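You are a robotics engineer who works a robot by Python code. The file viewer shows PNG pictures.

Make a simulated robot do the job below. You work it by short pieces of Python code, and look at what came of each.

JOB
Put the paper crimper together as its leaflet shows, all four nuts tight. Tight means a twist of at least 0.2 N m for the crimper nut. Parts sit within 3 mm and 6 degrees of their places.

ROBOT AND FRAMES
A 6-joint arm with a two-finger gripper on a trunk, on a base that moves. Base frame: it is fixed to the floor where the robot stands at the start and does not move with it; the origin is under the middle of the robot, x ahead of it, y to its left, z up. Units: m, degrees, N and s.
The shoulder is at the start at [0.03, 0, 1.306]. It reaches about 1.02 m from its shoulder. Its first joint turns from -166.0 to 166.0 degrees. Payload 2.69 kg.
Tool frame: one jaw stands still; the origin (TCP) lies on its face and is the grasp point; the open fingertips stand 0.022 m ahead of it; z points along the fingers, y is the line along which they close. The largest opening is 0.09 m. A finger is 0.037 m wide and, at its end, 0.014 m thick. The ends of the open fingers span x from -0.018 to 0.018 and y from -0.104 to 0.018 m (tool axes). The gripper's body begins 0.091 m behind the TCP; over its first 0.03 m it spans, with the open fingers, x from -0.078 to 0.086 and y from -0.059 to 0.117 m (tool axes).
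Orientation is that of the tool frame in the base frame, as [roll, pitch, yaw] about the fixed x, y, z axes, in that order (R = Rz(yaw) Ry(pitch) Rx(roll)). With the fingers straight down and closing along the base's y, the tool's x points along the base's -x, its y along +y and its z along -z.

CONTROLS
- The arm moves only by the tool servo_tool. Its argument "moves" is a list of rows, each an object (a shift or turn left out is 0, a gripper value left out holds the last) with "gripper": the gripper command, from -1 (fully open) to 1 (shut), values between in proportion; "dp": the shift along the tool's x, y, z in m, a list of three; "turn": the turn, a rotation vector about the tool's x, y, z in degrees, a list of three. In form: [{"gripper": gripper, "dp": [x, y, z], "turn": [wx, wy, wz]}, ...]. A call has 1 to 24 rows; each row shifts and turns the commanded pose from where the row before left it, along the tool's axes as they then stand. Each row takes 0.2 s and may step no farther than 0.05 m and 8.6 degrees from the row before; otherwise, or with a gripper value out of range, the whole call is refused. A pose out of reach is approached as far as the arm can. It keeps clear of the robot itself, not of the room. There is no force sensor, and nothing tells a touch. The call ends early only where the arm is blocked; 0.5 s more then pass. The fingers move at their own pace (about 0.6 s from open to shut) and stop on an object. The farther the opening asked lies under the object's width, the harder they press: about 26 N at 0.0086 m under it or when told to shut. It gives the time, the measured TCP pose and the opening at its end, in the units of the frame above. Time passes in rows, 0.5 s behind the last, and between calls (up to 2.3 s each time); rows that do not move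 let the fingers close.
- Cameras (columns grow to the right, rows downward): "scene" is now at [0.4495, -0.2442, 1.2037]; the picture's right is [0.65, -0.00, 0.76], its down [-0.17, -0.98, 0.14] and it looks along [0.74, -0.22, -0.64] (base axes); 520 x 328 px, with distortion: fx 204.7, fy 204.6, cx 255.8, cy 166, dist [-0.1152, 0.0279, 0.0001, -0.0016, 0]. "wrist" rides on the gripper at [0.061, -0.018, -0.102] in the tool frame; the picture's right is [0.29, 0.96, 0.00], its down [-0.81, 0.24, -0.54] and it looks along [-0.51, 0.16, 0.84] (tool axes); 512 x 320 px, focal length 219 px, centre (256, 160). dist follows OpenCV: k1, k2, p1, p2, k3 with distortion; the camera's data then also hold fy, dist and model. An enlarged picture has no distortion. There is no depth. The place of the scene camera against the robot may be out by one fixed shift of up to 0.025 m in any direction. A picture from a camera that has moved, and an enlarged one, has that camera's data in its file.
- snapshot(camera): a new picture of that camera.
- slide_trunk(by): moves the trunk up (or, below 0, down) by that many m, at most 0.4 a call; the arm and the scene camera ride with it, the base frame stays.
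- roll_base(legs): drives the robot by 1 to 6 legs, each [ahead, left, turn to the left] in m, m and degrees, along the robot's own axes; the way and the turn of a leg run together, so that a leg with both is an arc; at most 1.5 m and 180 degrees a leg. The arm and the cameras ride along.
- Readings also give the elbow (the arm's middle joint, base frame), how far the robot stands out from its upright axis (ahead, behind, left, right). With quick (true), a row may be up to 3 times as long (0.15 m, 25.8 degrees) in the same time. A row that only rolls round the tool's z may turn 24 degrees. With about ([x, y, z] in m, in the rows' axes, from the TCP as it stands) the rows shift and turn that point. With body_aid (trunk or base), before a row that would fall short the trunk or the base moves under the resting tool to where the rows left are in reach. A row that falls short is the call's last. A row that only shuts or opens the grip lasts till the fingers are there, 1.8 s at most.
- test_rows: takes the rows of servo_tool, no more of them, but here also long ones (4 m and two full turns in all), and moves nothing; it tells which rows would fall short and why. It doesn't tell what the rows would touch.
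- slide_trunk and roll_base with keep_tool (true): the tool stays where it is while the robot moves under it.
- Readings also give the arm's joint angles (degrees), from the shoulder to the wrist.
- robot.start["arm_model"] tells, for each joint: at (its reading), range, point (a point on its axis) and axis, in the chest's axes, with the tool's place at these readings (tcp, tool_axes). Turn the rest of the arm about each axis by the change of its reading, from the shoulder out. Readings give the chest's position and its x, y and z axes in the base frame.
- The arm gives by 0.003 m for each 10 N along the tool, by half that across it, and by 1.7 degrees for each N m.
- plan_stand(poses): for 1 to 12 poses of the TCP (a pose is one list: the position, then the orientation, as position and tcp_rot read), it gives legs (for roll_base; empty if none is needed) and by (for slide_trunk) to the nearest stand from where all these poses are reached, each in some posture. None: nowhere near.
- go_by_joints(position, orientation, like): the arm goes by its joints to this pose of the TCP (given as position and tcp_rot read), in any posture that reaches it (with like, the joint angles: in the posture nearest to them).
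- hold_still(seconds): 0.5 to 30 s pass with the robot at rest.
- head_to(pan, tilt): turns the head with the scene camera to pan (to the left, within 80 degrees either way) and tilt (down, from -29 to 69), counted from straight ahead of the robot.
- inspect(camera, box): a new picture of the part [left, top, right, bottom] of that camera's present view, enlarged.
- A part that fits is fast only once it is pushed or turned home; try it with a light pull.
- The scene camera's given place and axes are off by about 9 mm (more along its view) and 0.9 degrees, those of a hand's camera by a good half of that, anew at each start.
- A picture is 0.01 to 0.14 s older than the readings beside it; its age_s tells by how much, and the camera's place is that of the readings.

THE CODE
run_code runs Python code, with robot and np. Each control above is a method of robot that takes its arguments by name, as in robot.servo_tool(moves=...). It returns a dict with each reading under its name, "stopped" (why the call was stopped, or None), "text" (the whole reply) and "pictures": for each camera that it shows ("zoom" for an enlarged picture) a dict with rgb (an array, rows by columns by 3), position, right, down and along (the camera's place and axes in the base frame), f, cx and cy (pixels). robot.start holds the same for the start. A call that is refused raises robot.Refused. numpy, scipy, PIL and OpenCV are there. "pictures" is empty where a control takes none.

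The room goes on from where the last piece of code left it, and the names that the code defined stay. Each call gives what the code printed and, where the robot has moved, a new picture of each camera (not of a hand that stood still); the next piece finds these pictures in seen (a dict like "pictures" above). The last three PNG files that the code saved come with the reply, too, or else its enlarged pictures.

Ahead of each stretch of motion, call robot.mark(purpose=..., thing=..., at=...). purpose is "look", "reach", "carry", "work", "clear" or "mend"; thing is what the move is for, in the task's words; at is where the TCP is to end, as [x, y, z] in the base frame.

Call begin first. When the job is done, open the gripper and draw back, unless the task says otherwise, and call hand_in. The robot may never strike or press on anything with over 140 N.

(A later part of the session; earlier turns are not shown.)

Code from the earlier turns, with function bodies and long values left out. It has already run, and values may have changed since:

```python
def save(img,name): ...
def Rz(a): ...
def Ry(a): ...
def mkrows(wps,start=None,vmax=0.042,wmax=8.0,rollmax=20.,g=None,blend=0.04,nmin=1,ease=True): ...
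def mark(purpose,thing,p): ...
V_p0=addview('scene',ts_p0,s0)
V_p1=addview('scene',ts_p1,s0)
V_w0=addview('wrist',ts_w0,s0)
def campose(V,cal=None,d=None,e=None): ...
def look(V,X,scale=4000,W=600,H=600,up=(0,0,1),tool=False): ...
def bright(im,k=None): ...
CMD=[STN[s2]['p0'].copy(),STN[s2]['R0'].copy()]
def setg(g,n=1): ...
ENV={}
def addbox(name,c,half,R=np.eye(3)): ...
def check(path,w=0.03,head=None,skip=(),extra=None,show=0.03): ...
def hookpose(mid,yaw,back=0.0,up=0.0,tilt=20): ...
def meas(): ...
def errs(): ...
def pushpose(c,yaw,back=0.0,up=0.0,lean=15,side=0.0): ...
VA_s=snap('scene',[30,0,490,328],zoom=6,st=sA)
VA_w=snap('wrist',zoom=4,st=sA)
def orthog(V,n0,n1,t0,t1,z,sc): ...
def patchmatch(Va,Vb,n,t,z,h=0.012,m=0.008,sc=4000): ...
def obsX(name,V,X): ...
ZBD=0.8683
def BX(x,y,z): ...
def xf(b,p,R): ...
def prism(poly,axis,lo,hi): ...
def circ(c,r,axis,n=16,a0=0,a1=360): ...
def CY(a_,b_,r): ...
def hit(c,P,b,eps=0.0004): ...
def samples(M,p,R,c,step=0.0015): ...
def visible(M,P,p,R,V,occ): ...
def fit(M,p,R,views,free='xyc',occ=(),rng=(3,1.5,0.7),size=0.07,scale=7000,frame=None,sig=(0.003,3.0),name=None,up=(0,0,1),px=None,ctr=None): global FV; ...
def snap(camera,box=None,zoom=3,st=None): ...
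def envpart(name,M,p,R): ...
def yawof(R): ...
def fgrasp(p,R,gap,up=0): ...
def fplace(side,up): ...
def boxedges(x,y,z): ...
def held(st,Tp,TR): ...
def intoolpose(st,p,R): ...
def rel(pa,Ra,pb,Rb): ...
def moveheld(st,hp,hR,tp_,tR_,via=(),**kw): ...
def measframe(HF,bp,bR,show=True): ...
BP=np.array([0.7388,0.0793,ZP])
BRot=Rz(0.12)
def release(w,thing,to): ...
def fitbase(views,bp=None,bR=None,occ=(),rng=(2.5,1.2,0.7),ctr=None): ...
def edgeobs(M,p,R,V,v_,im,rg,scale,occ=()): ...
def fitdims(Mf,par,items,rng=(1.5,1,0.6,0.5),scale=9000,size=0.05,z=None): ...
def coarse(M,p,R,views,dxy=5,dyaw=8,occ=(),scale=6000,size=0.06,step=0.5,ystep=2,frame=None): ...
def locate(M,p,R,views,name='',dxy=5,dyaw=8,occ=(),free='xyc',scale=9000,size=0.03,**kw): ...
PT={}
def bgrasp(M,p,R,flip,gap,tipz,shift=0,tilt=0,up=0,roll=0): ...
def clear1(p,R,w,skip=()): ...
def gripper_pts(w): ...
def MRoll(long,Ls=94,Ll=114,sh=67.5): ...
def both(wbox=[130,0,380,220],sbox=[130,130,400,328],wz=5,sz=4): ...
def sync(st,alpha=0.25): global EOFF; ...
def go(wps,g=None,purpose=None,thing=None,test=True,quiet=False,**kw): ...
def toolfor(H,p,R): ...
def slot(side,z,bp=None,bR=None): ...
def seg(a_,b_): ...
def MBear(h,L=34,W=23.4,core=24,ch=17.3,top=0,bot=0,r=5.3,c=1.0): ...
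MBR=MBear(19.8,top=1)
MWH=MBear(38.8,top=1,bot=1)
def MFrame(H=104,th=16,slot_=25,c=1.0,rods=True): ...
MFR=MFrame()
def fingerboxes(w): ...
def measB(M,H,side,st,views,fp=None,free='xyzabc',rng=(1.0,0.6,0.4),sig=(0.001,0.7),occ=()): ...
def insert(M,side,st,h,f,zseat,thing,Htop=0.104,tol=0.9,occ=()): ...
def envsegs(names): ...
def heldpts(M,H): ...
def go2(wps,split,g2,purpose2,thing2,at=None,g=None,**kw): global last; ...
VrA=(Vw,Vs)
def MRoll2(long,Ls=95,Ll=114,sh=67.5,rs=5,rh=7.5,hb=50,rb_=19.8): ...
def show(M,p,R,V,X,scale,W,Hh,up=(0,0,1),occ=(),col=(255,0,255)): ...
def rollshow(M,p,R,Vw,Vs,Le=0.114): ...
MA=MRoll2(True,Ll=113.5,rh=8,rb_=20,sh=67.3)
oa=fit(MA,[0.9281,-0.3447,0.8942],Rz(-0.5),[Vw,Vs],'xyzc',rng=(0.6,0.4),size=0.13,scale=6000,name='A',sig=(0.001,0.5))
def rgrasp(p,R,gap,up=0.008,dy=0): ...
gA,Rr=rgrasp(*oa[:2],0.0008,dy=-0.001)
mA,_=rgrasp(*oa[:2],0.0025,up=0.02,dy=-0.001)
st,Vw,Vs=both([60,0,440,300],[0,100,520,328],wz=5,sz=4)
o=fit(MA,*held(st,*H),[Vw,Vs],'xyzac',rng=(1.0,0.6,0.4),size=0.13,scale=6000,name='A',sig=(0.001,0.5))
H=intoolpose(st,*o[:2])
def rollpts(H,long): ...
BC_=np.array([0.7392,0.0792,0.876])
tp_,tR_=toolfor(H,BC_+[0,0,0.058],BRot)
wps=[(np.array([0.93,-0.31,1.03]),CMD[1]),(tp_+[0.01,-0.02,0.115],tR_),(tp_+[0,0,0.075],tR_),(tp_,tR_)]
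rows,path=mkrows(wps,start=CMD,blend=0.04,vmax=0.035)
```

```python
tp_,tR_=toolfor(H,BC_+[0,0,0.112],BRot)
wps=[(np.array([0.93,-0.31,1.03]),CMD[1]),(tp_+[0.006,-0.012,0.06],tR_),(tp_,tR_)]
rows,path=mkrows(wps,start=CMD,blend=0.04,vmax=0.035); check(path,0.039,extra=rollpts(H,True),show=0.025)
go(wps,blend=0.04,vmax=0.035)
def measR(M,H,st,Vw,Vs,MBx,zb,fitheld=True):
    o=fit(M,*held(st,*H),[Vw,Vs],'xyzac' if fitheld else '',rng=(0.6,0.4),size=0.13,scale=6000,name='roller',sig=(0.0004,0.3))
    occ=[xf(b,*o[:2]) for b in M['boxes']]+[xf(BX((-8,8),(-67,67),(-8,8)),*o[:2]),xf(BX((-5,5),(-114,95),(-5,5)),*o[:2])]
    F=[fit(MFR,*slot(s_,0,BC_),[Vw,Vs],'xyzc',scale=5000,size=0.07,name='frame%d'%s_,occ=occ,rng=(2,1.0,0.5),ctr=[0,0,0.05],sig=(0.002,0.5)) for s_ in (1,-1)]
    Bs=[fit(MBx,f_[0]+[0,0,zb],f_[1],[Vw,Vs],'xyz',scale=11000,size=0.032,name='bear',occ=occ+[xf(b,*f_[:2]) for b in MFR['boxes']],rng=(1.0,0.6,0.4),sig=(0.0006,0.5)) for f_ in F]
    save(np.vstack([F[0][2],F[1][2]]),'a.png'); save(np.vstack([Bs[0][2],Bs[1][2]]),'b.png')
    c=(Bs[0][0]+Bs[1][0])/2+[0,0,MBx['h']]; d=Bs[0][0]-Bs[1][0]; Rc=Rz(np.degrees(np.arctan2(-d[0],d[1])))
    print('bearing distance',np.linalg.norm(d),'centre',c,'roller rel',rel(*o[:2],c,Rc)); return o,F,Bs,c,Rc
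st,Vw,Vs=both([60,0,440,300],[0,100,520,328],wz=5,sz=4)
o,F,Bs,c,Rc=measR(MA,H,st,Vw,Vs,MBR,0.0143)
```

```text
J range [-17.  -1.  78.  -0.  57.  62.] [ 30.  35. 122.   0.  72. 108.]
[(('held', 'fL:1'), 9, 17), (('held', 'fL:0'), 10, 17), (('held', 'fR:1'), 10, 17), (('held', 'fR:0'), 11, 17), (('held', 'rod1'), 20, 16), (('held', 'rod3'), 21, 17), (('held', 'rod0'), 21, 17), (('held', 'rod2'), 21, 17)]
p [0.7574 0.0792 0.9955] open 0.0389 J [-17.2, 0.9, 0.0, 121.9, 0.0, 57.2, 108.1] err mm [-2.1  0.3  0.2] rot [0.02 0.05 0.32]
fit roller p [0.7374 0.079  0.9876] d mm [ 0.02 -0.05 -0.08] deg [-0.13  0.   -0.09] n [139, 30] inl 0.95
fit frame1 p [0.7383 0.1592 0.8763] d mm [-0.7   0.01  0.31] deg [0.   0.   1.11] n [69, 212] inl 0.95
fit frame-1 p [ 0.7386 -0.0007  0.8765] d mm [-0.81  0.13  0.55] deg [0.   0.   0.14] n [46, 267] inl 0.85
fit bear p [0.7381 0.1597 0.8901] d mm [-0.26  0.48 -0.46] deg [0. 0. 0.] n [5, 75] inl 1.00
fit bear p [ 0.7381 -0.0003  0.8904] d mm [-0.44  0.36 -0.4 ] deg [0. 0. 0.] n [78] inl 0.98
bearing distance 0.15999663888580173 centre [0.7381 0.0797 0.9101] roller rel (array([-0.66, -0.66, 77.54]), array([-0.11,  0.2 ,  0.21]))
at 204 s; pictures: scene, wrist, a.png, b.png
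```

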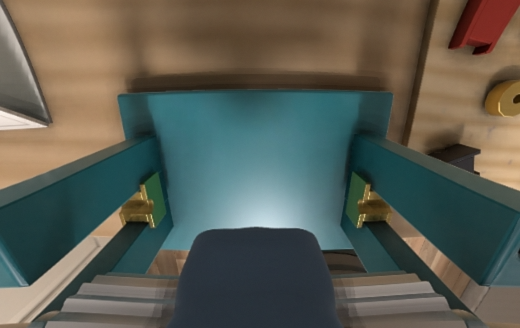

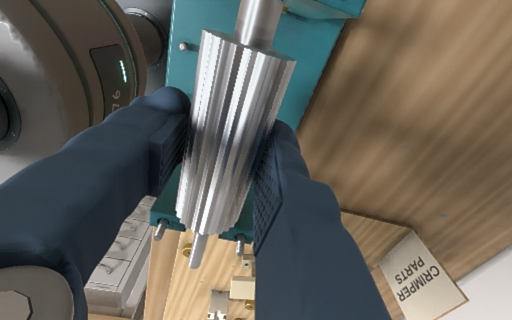

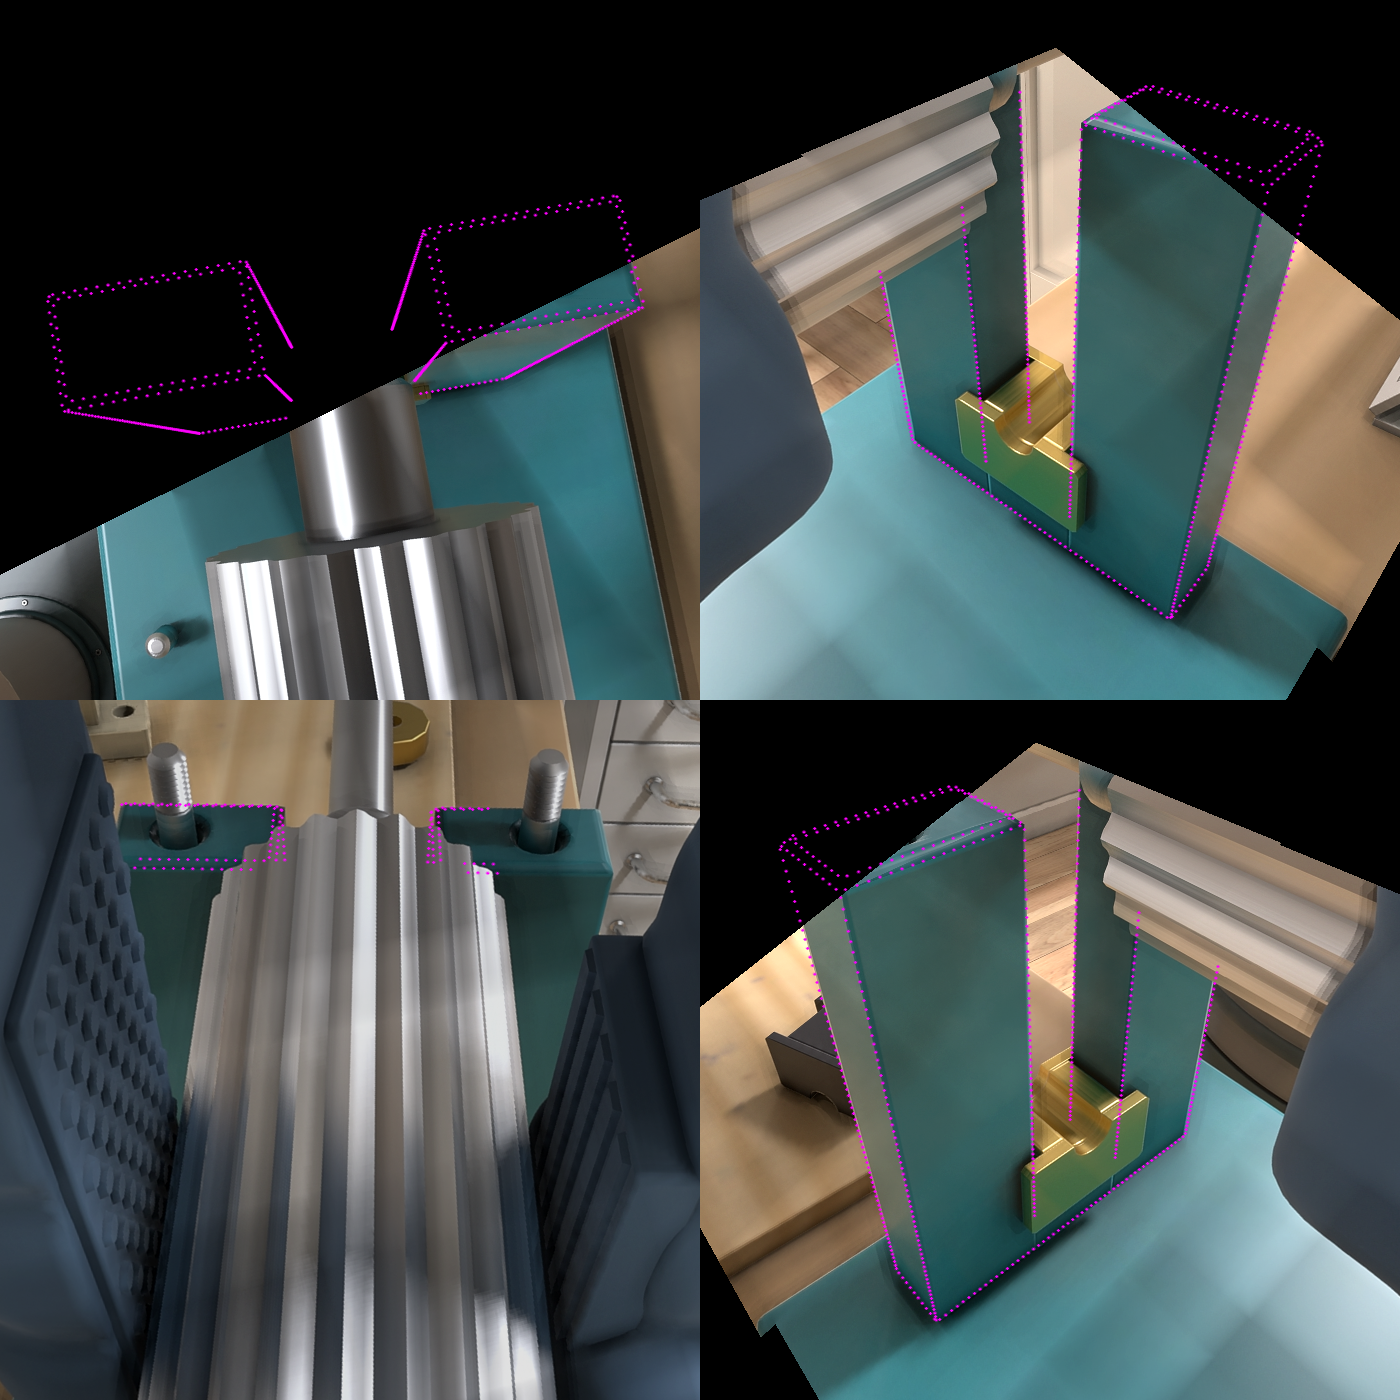

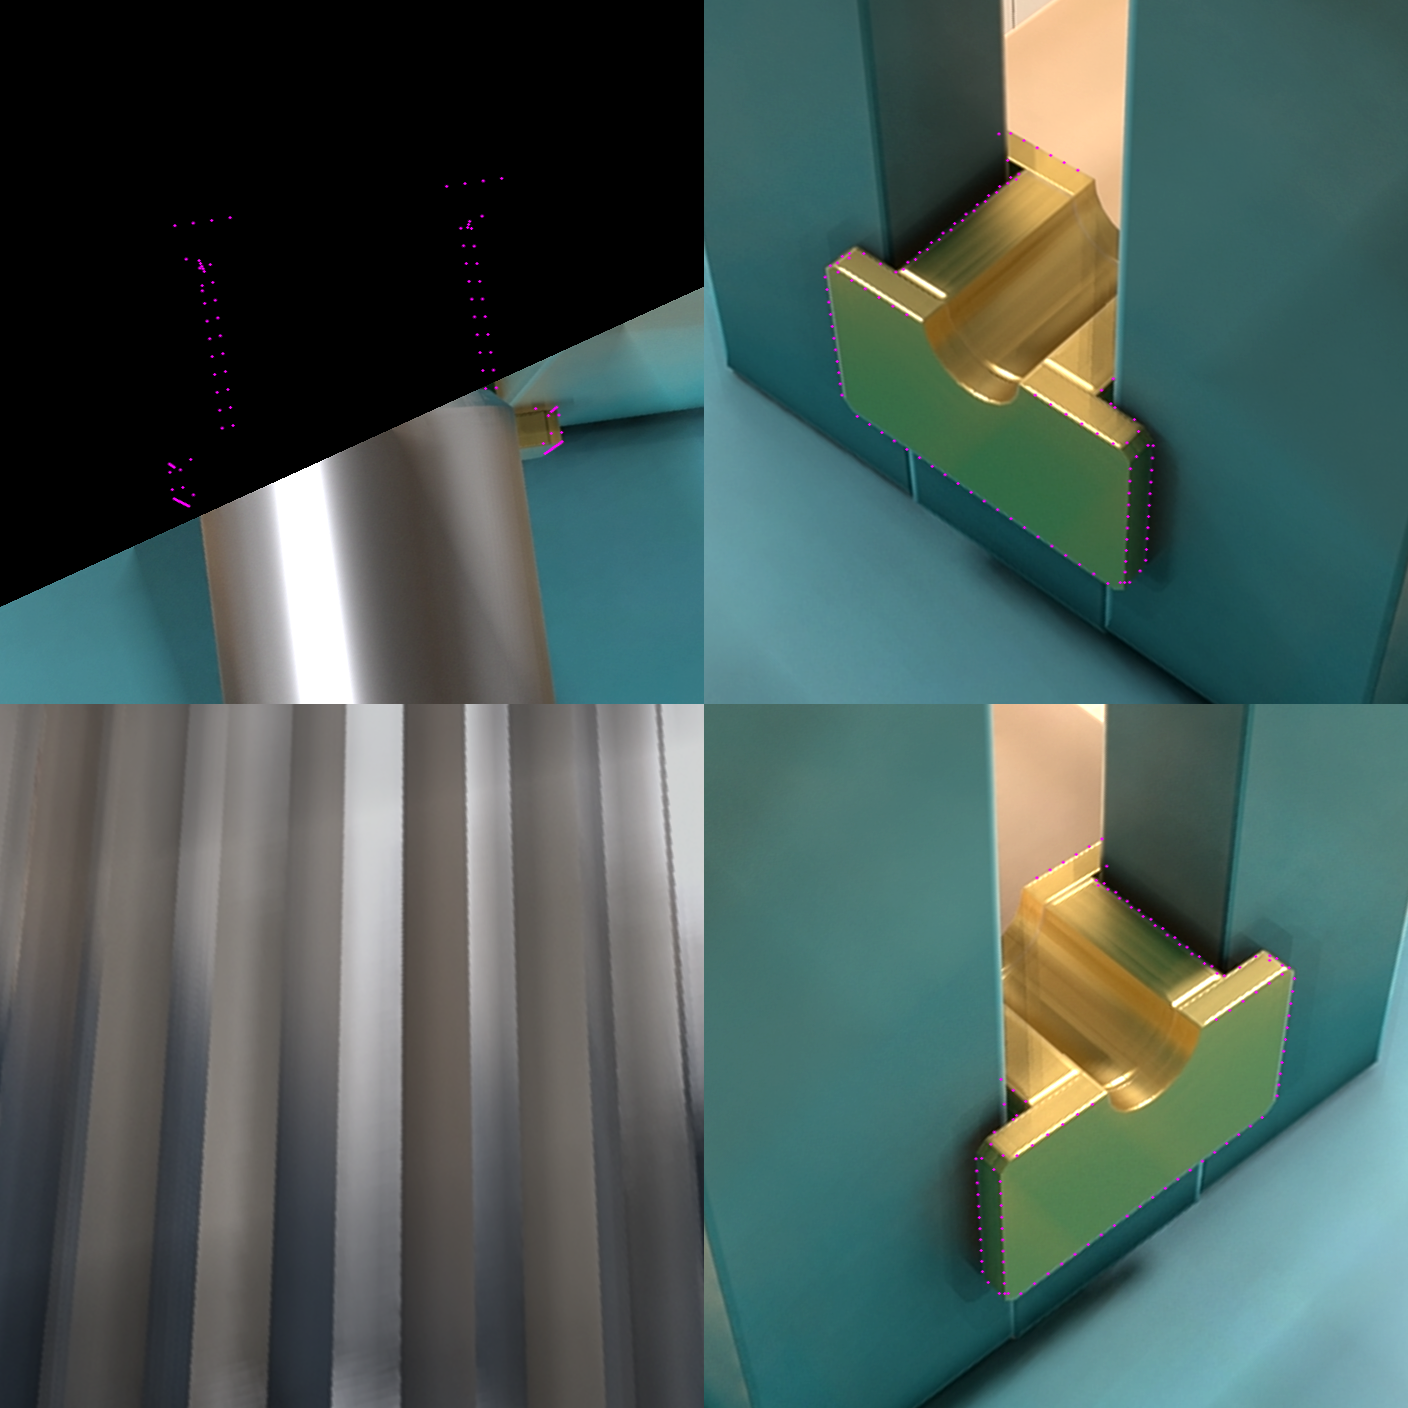

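```python
H=intoolpose(st,*o[:2]); c0_,Rc0=c.copy(),Rc.copy(); dB=(c-(F[0][0]+F[1][0])/2)
moveheld(st,*o[:2],c+[0,0,0.0105],Rc,vmax=0.018,purpose='carry',thing='lower roller'); errs()
st,Vw,Vs=both([60,0,440,300],[0,100,520,328],wz=5,sz=4)
o,F,Bs,c,Rc=measR(MA,H,st,Vw,Vs,MBR,0.014); print((F[0][0]+F[1][0])/2+dB)
save(show(MA,*o[:2],Vw,c+[0,0.066,0.005],16000,1000,700,up=(0,1,0)),'a.png')
```

```text
p [0.7591 0.0791 0.9301] open 0.0389 J [-17.3, 6.1, 0.0, 127.5, -0.3, 45.9, 109.0] err mm [ 0.7 -0.3  2.1] rot [-0.2  -0.45 -0.17]
settled err mm [ 0.8 -0.5  1.5] rot [-0.14 -0.34 -0.3 ]
fit roller p [0.7389 0.0793 0.9219] d mm [0.01 0.02 0.01] deg [0.   0.   0.05] n [125, 27] inl 0.96
fit frame1 p [0.7384 0.1595 0.8753] d mm [-0.63  0.32 -0.68] deg [0.   0.   0.97] n [51, 63] inl 0.92
fit frame-1 p [0.7395 0.0002 0.8779] d mm [0.17 1.05 1.87] deg [0.  0.  0.9] n [73, 58] inl 0.87
fit bear p [0.7383 0.1597 0.8903] d mm [-0.14  0.15  0.96] deg [0. 0. 0.] n [5, 49] inl 0.96
fit bear p [0.7392 0.0005 0.8912] d mm [-0.29  0.3  -0.67] deg [0. 0. 0.] n [7, 42] inl 0.98
bearing distance 0.15913604567520367 centre [0.7388 0.0801 0.9105] roller rel (array([ 0.16, -0.81, 11.4 ]), array([-0.14, -0.34, -0.59]))
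[0.7386 0.0803 0.9103]
at 205 s; pictures: scene, wrist, b.png, a.png
```

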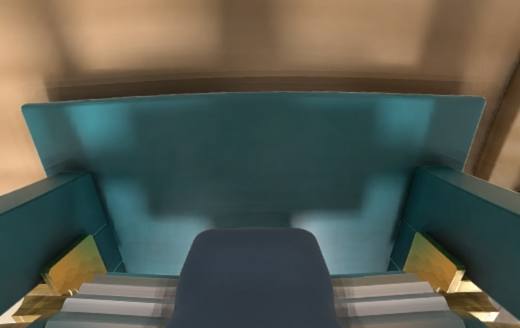

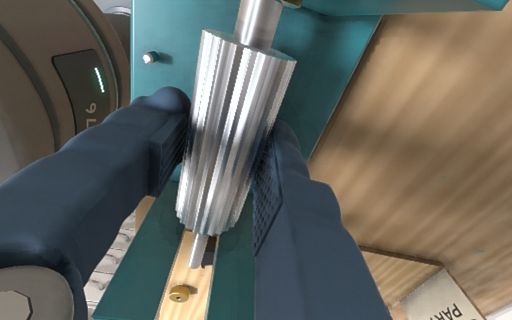

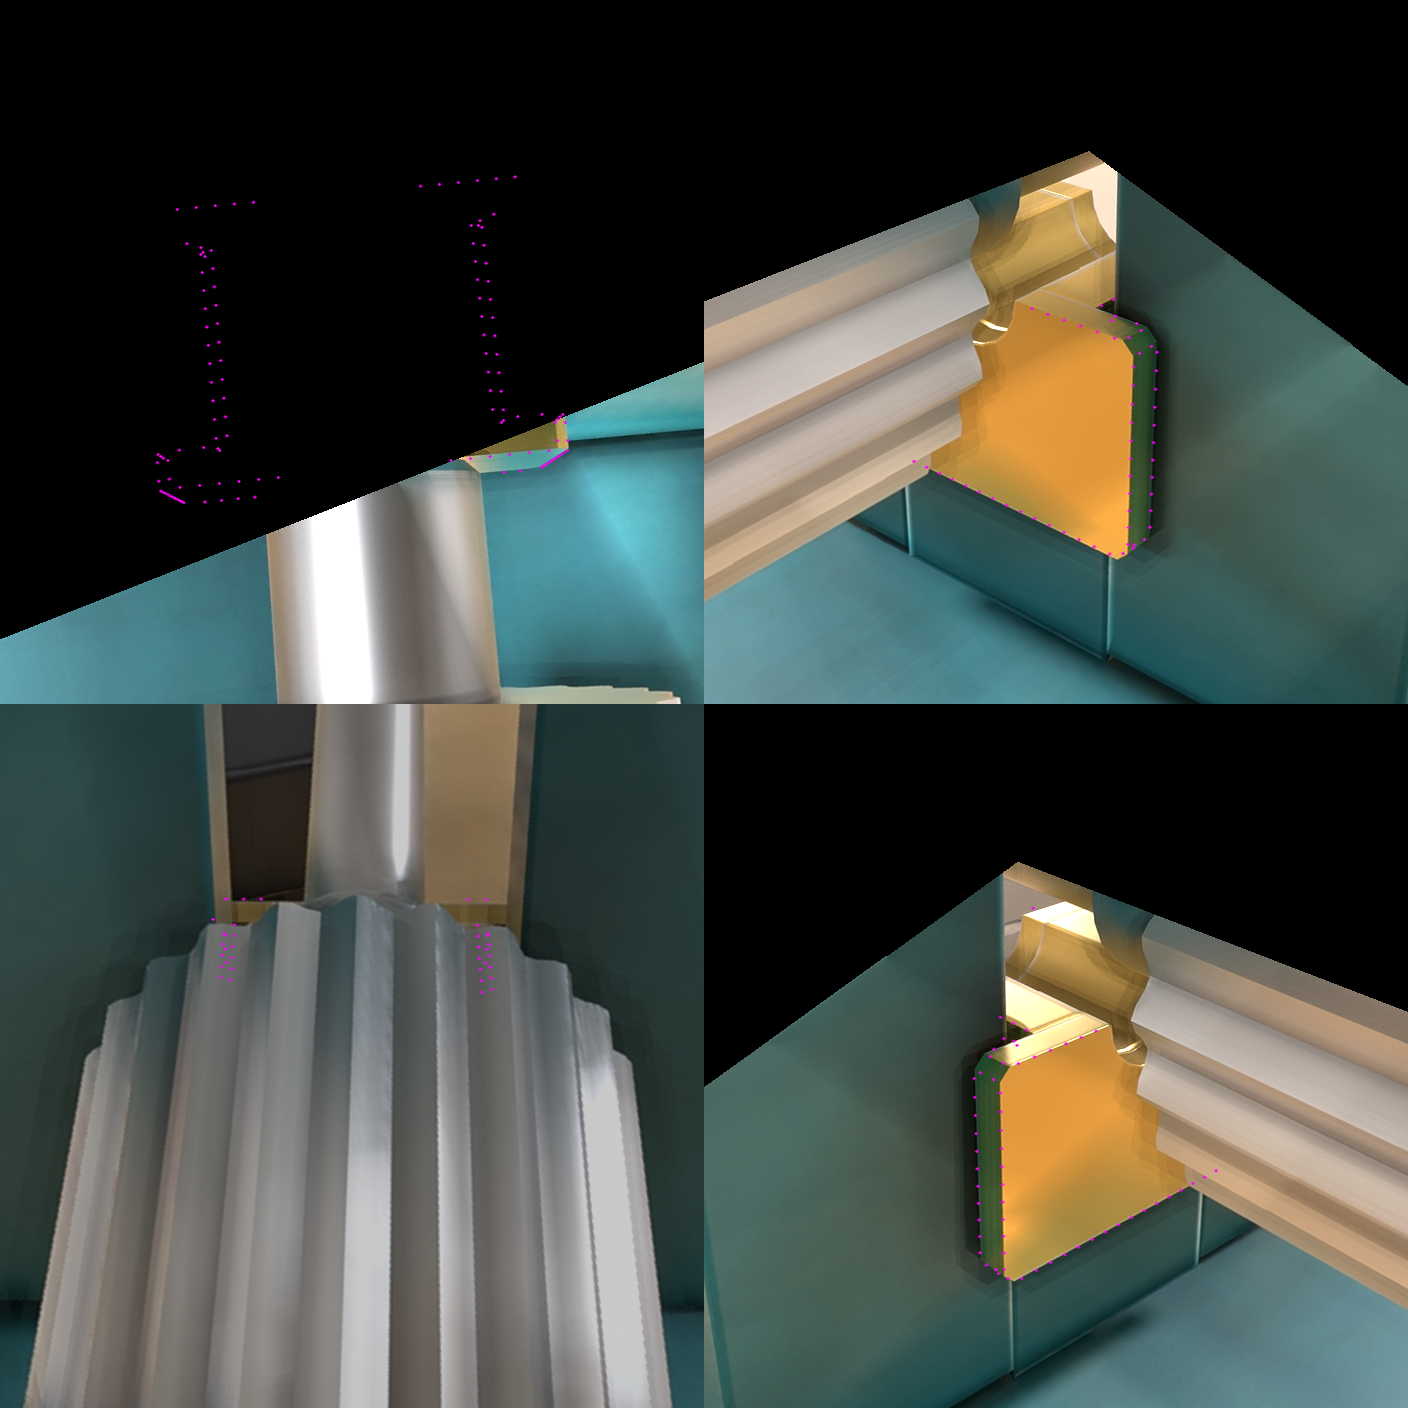

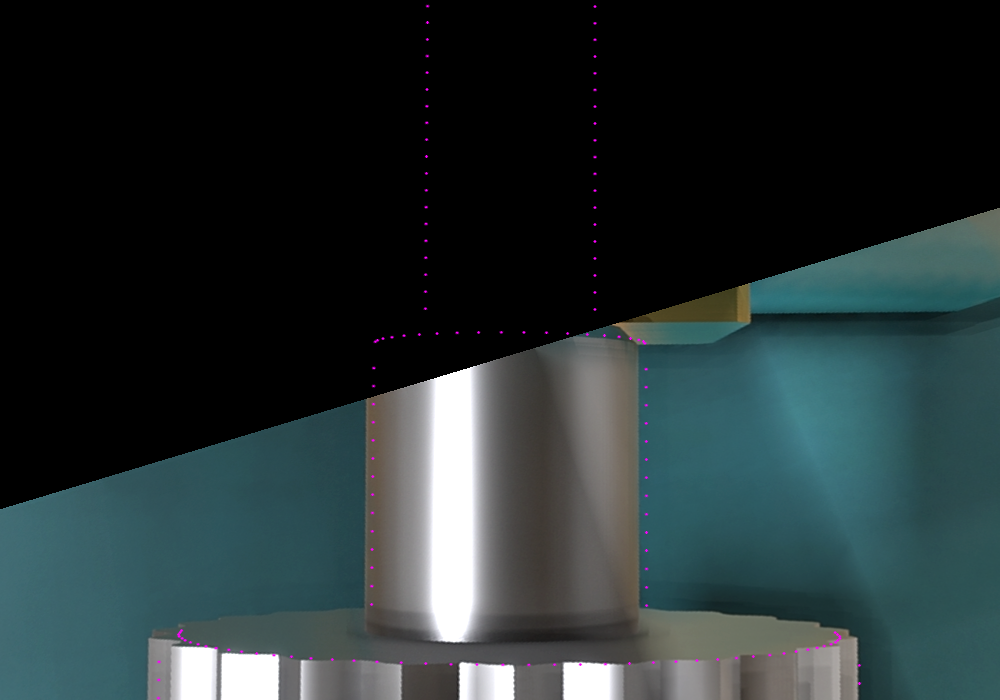

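```python
c=np.array([0.7389,0.0800,0.9103]); Rc=Rz(0.15)
moveheld(st,*o[:2],c+[0,0,-0.0003],Rc,via=[(c+[0,0,0.009],Rc)],vmax=0.004,blend=0.001); errs()
st,Vw,Vs=both([60,0,440,300],[0,100,520,328],wz=5,sz=4)
o,F,Bs,c2,Rc2=measR(MA,H,st,Vw,Vs,MBR,0.014); print(rel(*o[:2],c,Rc))
save(np.hstack([bright(look(Vw,c+[0,0.066,0.0],14000,800,600,up=(0,1,0))['rgb']),bright(look(Vw,c+[0,-0.085,0.0],14000,800,600)['rgb'])]),'a.png')
```

```text
p [0.7584 0.0809 0.9174] open 0.0389 J [-17.2, 7.3, 0.0, 128.1, 0.5, 44.3, 107.8] err mm [-0.8  1.2  0. ] rot [ 0.3  -0.05  0.25]
settled err mm [-1.1  0.8  0.1] rot [0.26 0.08 0.08]
fit roller p [0.7378 0.0808 0.9099] d mm [ 0.08  0.01 -0.24] deg [0.01 0.   0.08] n [106, 28] inl 0.94
fit frame1 p [0.7379 0.1599 0.8759] d mm [-1.1   0.72 -0.08] deg [0.   0.   0.79] n [56, 48] inl 0.92
fit frame-1 p [ 0.7395 -0.0009  0.8753] d mm [ 0.14 -0.05 -0.67] deg [ 0.    0.   -0.18] n [54, 53] inl 0.84
fit bear p [0.7373 0.1602 0.89  ] d mm [-0.62  0.25  0.09] deg [0. 0. 0.] n [13, 36] inl 0.98
fit bear p [ 0.7392 -0.0018  0.8888] d mm [-0.28 -0.98 -0.54] deg [0. 0. 0.] n [49, 30] inl 0.93
bearing distance 0.16201764129333965 centre [0.7383 0.0792 0.9092] roller rel (array([-0.4 ,  1.59,  0.68]), array([ 0.27,  0.08, -0.42]))
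(array([-1.05,  0.76, -0.41]), array([0.27, 0.08, 0.11]))
at 207 s; pictures: scene, wrist, b.png, a.png
```

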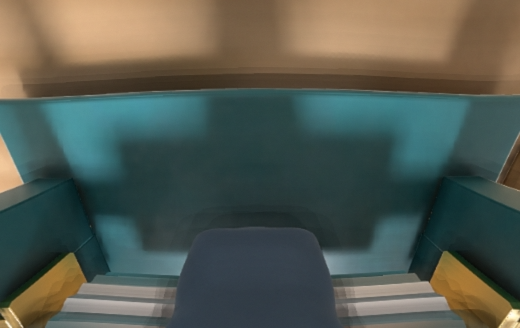

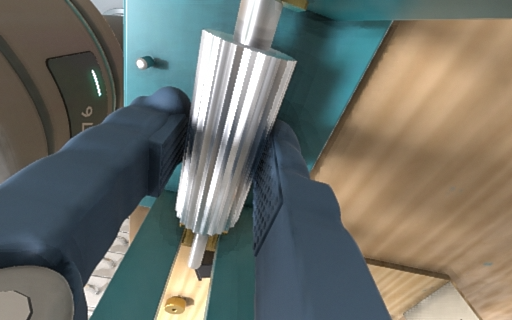

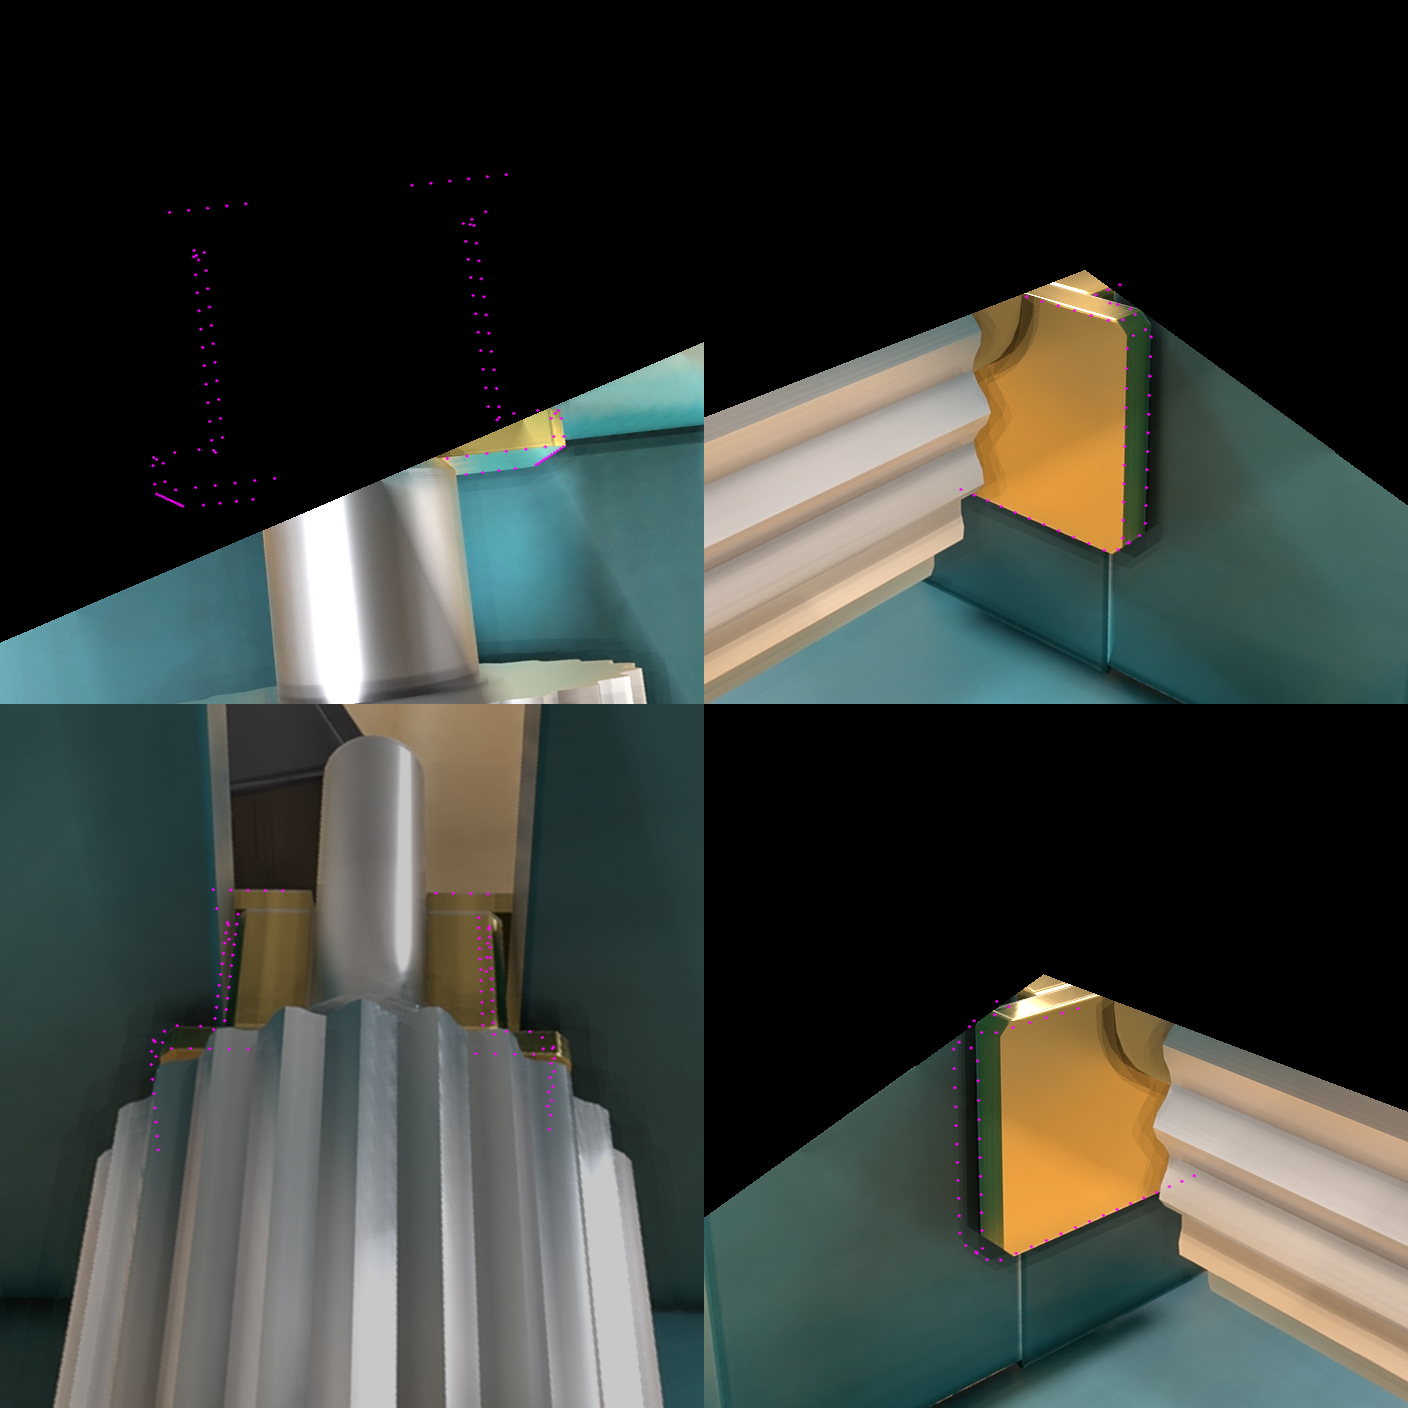

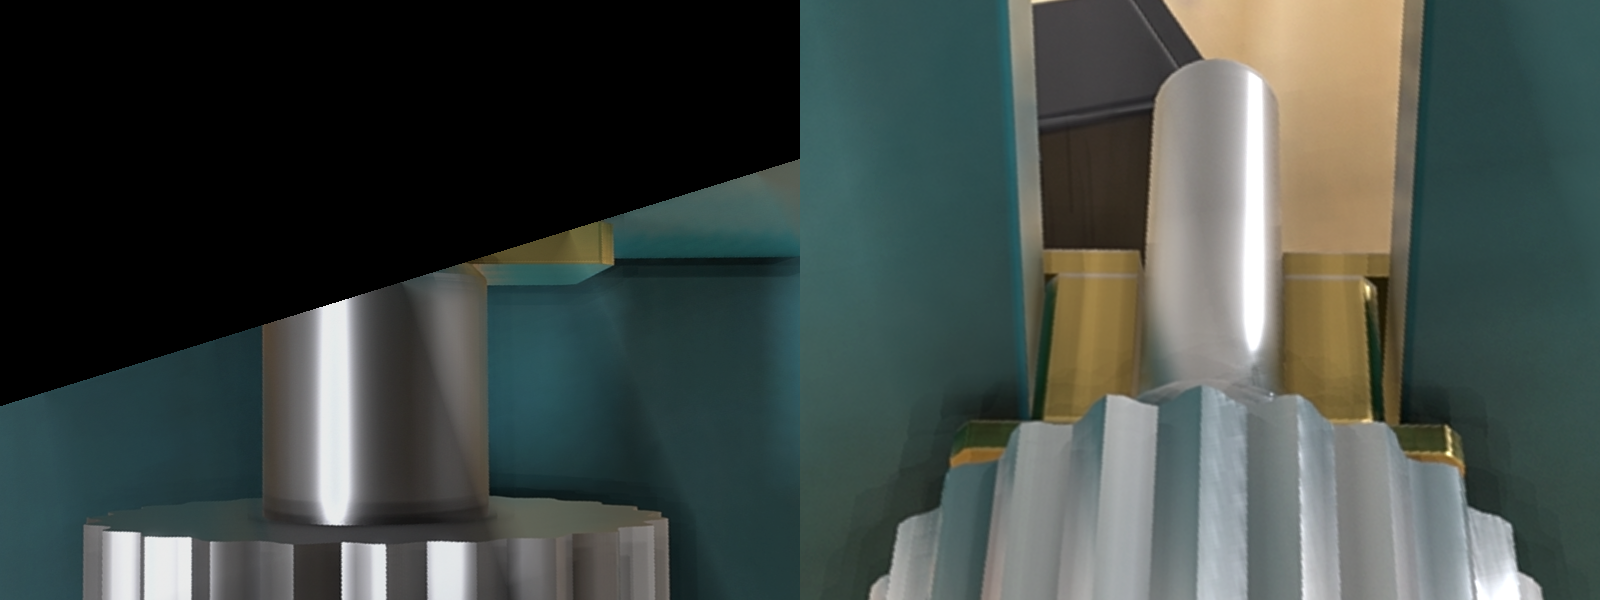

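```python
def envroll(name,z,long):
    c=np.array([0.7387,0.0798,z])
    for k,a in enumerate((0,30,60)): addbox(name+':b%d'%k,c,(0.0173,0.05,0.01),Ry(a)); addbox(name+':c%d'%k,c,(0.0173,0.05,0.01),Ry(a+90))
    addbox(name+':s',c,(0.007,0.0675,0.008)); addbox(name+':x',c+[0,-0.0095 if long else 0,0],(0.0045,0.1045 if long else 0.095,0.005))
envroll('RA',0.9102,True)
for nm in ('white1','white2'):
    p,R=PT[nm][:2]
    for flip in (0,1):
        pg,Rg=bgrasp(MWH,p,R,flip,0.002,0.023); print(nm,flip)
        check([(pg+[0,0,u],Rg) for u in (0.03,0.015,0)],0.034,skip=[k for k in ENV if k.startswith(nm)],show=0.015)
for side in (1,-1):
    for flip in (0,1):
        pg,Rg=bgrasp(MWH,*slot(side,0.034,BC_),flip,0.002,0.023); print('side',side,flip)
        check([(pg+[0,0,u],Rg) for u in (0.03,0.015,0)],0.032,show=0.015)
```

```text
white1 0
J range [ 10.  17. 111.   0.  48.   2.] [ 10.  19. 113.   0.  53.   2.]
[(('mov', 'table:0'), -7, 2)]
white1 1
J range [ 13.  17. 111.   0.  48. 179.] [ 13.  19. 113.   0.  53. 179.]
[(('fix', 'table:0'), 2, 1), (('mov', 'red1:0'), 14, 2), (('mov', 'red1:2'), 14, 2)]
white2 0
J range [ 34.  18. 109.   0.  49. -39.] [ 34.  20. 111.   0.  53. -39.]
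[]
white2 1
J range [ 37.  20. 105.   0.  50. 138.] [ 37.  23. 107.   0.  54. 138.]
[]
side 1 0
J range [-30.   5. 119.   0.  51.  32.] [-30.   7. 122.   0.  56.  32.]
[(('mov', 'RA:b2'), 4, 2), (('mov', 'RA:c1'), 4, 2), (('mov', 'RA:c0'), 6, 2), (('fix', 'fL:1'), 6, 0), (('fix', 'fL:0'), 6, 0), (('mov', 'RA:c2'), 6, 2), (('mov', 'RA:b1'), 6, 2), (('mov', 'fL:1'), 10, 0), (('mov', 'fL:0'), 10, 0), (('mov', 'RA:b0'), 13, 2), (('mov', 'RA:s'), 14, 2), (('fix', 'rod3'), 15, 0)]
side 1 1
J range [-27.   3. 121.   0.  51. 208.] [-27.   5. 124.   0.  55. 208.]
[(('fix', 'fL:0'), 7, 0), (('fix', 'fL:1'), 7, 0), (('fix', 'RA:b2'), 8, 2), (('fix', 'RA:c1'), 8, 2), (('mov', 'fL:1'), 10, 0), (('mov', 'fL:0'), 10, 0), (('fix', 'RA:b1'), 11, 2), (('fix', 'RA:c0'), 11, 2), (('fix', 'RA:c2'), 11, 2), (('fix', 'RA:s'), 15, 2), (('fix', 'rod3'), 15, 0)]
side -1 0
J range [ -7.  -2. 128.   0.  50.   9.] [ -7.   0. 130.   0.  55.   9.]
[(('fix', 'fR:0'), 6, 0), (('fix', 'fR:1'), 6, 0), (('fix', 'RA:b2'), 9, 2), (('fix', 'RA:c1'), 9, 2), (('mov', 'fR:1'), 10, 0), (('mov', 'fR:0'), 10, 0), (('fix', 'RA:c0'), 11, 2), (('fix', 'RA:c2'), 11, 2), (('fix', 'RA:b1'), 11, 2), (('fix', 'rod1'), 15, 0), (('fix', 'RA:s'), 15, 2)]
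side -1 1
J range [ -3.  -3. 128.   0.  49. 184.] [ -3.  -0. 131.   0.  55. 184.]
[(('mov', 'RA:b2'), 4, 2), (('mov', 'RA:c1'), 4, 2), (('mov', 'RA:c0'), 6, 2), (('mov', 'RA:c2'), 6, 2), (('mov', 'RA:b1'), 6, 2), (('fix', 'fR:0'), 7, 0), (('fix', 'fR:1'), 7, 0), (('mov', 'fR:1'), 10, 0), (('mov', 'fR:0'), 10, 0), (('mov', 'RA:b0'), 13, 2), (('mov', 'RA:s'), 14, 2), (('fix', 'rod1'), 15, 0)]
at 207 s; pictures: none, as the robot has not moved
```

```python
print(ENV['table:0'])
c=np.array([0.846,-0.183,0.895])
TV=[V_p0,V_p1,VA_s,VA_w,VrA[1]]
ims=[bright(look(V,c,5000,600,600)['rgb']) for V in TV+[V_w0]]
save(np.vstack([np.hstack(ims[:3]),np.hstack(ims[3:])]),'a.png'); print([np.round(campose(V)[0],3) for V in TV+[V_w0]])
```

```text
(array([ 0.846 , -0.183 ,  0.8933]), array([0.045, 0.025, 0.025]), array([[ 0.9848, -0.1736,  0.    ],
       [ 0.1736,  0.9848,  0.    ],
       [ 0.    ,  0.    ,  1.    ]]))
[array([ 0.493, -0.159,  1.196]), array([ 0.532, -0.099,  1.257]), array([ 0.879, -0.274,  1.08 ]), array([ 0.797, -0.177,  1.153]), array([ 1.002, -0.348,  0.972]), array([ 0.393, -0.233,  1.221])]
at 207 s; pictures: a.png
```

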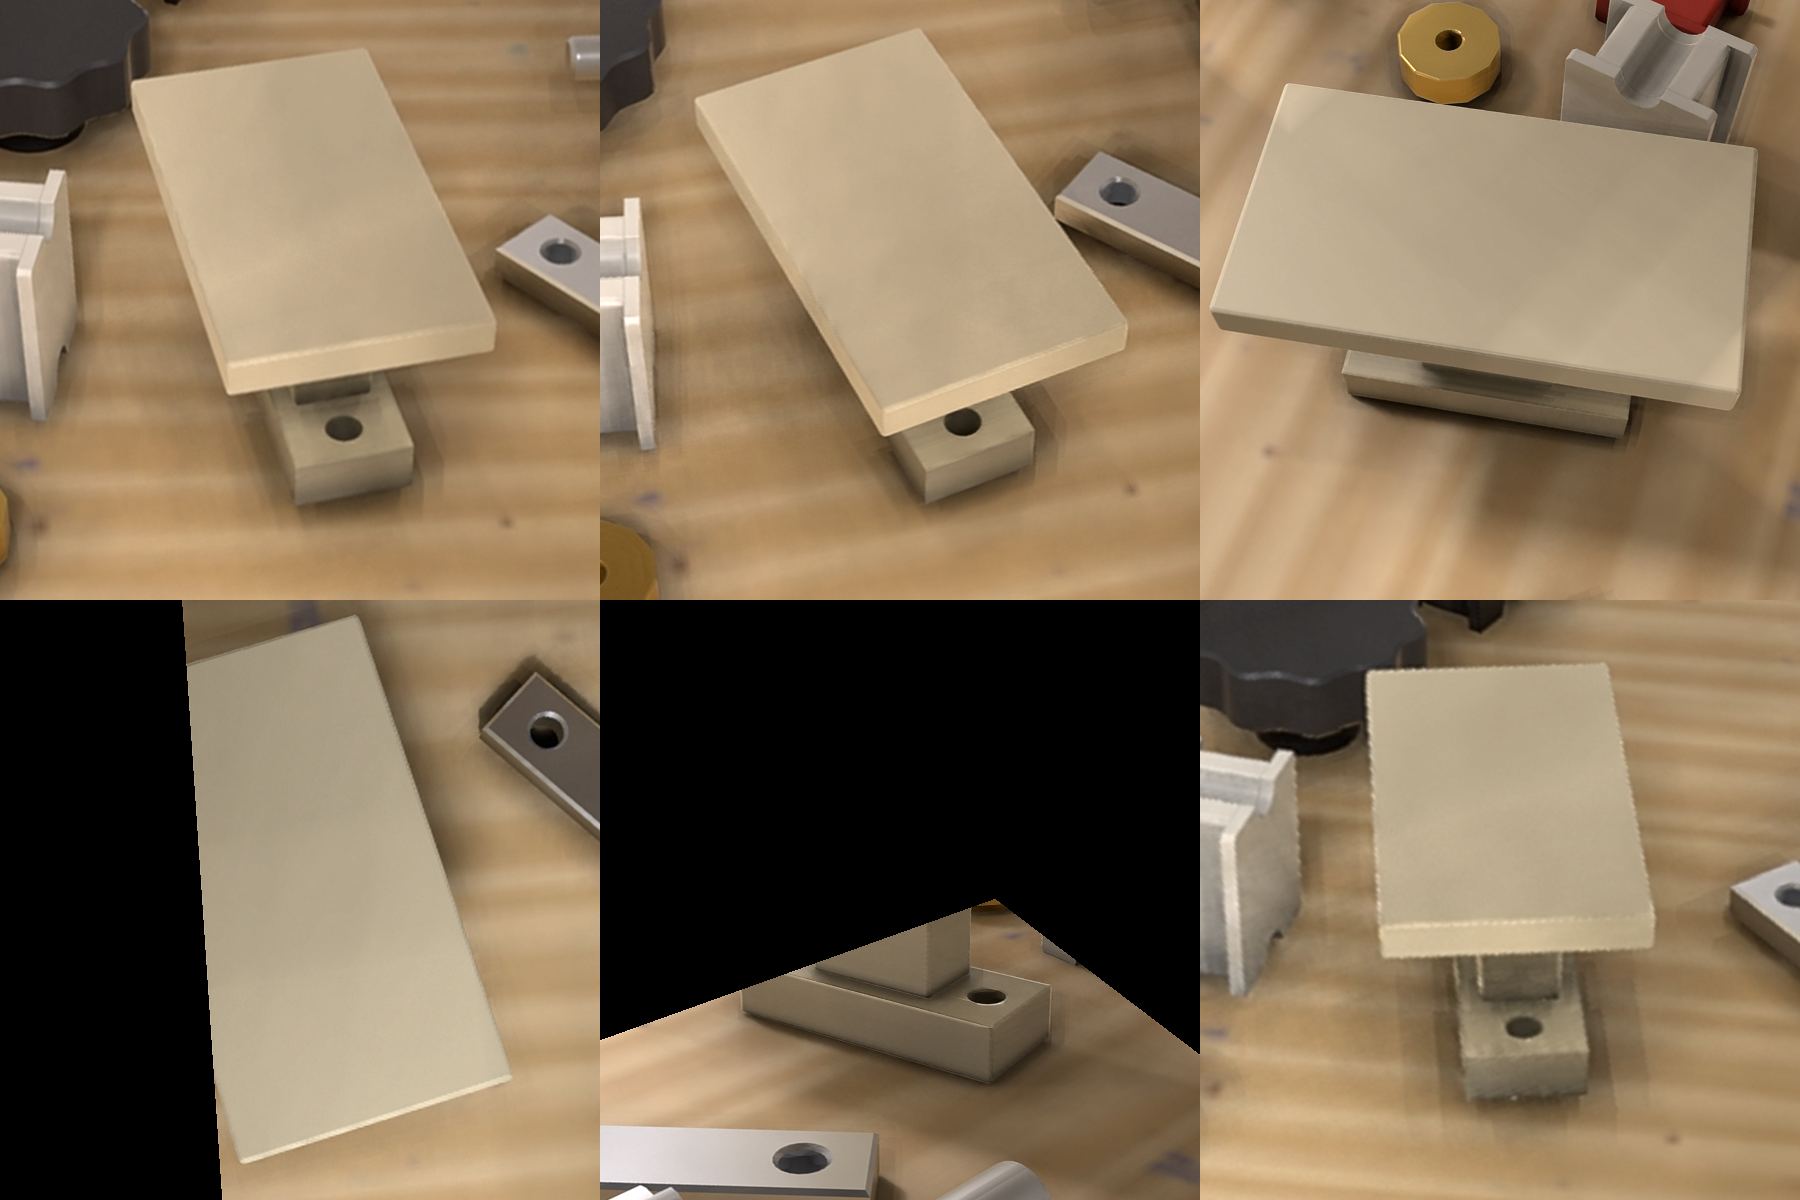

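```python
TV6=TV+[V_w0]; vs_=[look(V,c,5000,600,600) for V in TV6]
def tri_(obs):
    A=np.zeros((3,3)); b=np.zeros(3)
    for v_,(u,w_) in obs:
        d=v_['along']+v_['right']*(u-v_['cx'])/v_['f']+v_['down']*(w_-v_['cy'])/v_['f']; d=d/np.linalg.norm(d); Pm=np.eye(3)-np.outer(d,d); A+=Pm; b+=Pm@v_['position']
    return np.linalg.solve(A,b)
print(vs_[0].keys())
vs_=[{k:(np.array(x,float) if k in('along','right','down','position') else x) for k,x in v_.items()} for v_ in vs_]
FLt=tri_([(vs_[0],(225,365)),(vs_[1],(281,407)),(vs_[2],(87,85)),(vs_[3],(243,560)),(vs_[5],(181,326))])
FRt=tri_([(vs_[0],(495,320)),(vs_[1],(526,320)),(vs_[2],(12,310)),(vs_[3],(510,474)),(vs_[5],(454,315))])
BRt=tri_([(vs_[0],(364,48)),(vs_[1],(320,29)),(vs_[2],(540,396)),(vs_[3],(357,15)),(vs_[5],(406,63))])
BLt=tri_([(vs_[0],(132,83)),(vs_[1],(96,100)),(vs_[2],(556,148)),(vs_[5],(167,72))])
print(FLt,FRt,BRt,BLt)
fFR=tri_([(vs_[0],(412,483)),(vs_[1],(433,462)),(vs_[2],(148,394)),(vs_[4],(145,415)),(vs_[5],(387,494))])
fBR=tri_([(vs_[2],(424,438)),(vs_[4],(390,482))]); print(fFR,fBR)
```

```text
dict_keys(['position', 'right', 'down', 'along', 'f', 'cx', 'cy', 'W', 'H', 'rgb', 'V', 'Rc'])
[ 0.7971 -0.1668  0.9229] [ 0.8058 -0.2152  0.9228] [ 0.8934 -0.1998  0.9227] [ 0.8844 -0.1511  0.9227]
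[ 0.819  -0.2033  0.8688] [ 0.8776 -0.1924  0.8692]
at 207 s; pictures: none, as the robot has not moved
```

```python
def MTab(L=90,W=50,Ht=54.5,th=6,fl=60,fw=24,fh=10.5,off=0,cl=30,cw=16):
    E=boxedges((-L/2,L/2),(off-W/2,off+W/2),(Ht-th,Ht))+boxedges((-fl/2,fl/2),(-fw/2,fw/2),(0,fh))+boxedges((-cl/2,cl/2),(-cw/2,cw/2),(fh,Ht-th))
    for sx in (1,-1): E+=circ((sx*22,0,fh),3.6,2,10)
    return dict(edges=E,boxes=[BX((-L/2,L/2),(off-W/2,off+W/2),(Ht-th,Ht)),BX((-fl/2,fl/2),(-fw/2,fw/2),(0,fh)),BX((-cl/2,cl/2),(-cw/2,cw/2),(fh,Ht-th))],ctr=[0,0,0.028])
ptb=np.array([0.8455,-0.1845,ZBD]); Rtb=Rz(10.2)
dm,ps=fitdims(MTab,[89,49.3,54.5,6,60,24,10.5,1,30,16],[(ptb,Rtb,TV6)],rng=(2.5,1.5,1,0.6),scale=6000,size=0.065)
MT=MTab(*dm); ptb,Rtb=ps[0]
ims=[show(MT,ptb,Rtb,V,c,5000,600,600) for V in TV6]
save(np.vstack([np.hstack(ims[:3]),np.hstack(ims[3:])]),'a.png')
```

```text
dims [89.29 49.68 54.91  7.44 60.16 23.79 12.02  2.99 27.67 15.21] poses [[845.5, -186.1, 10.2]]
at 207 s; pictures: a.png
```

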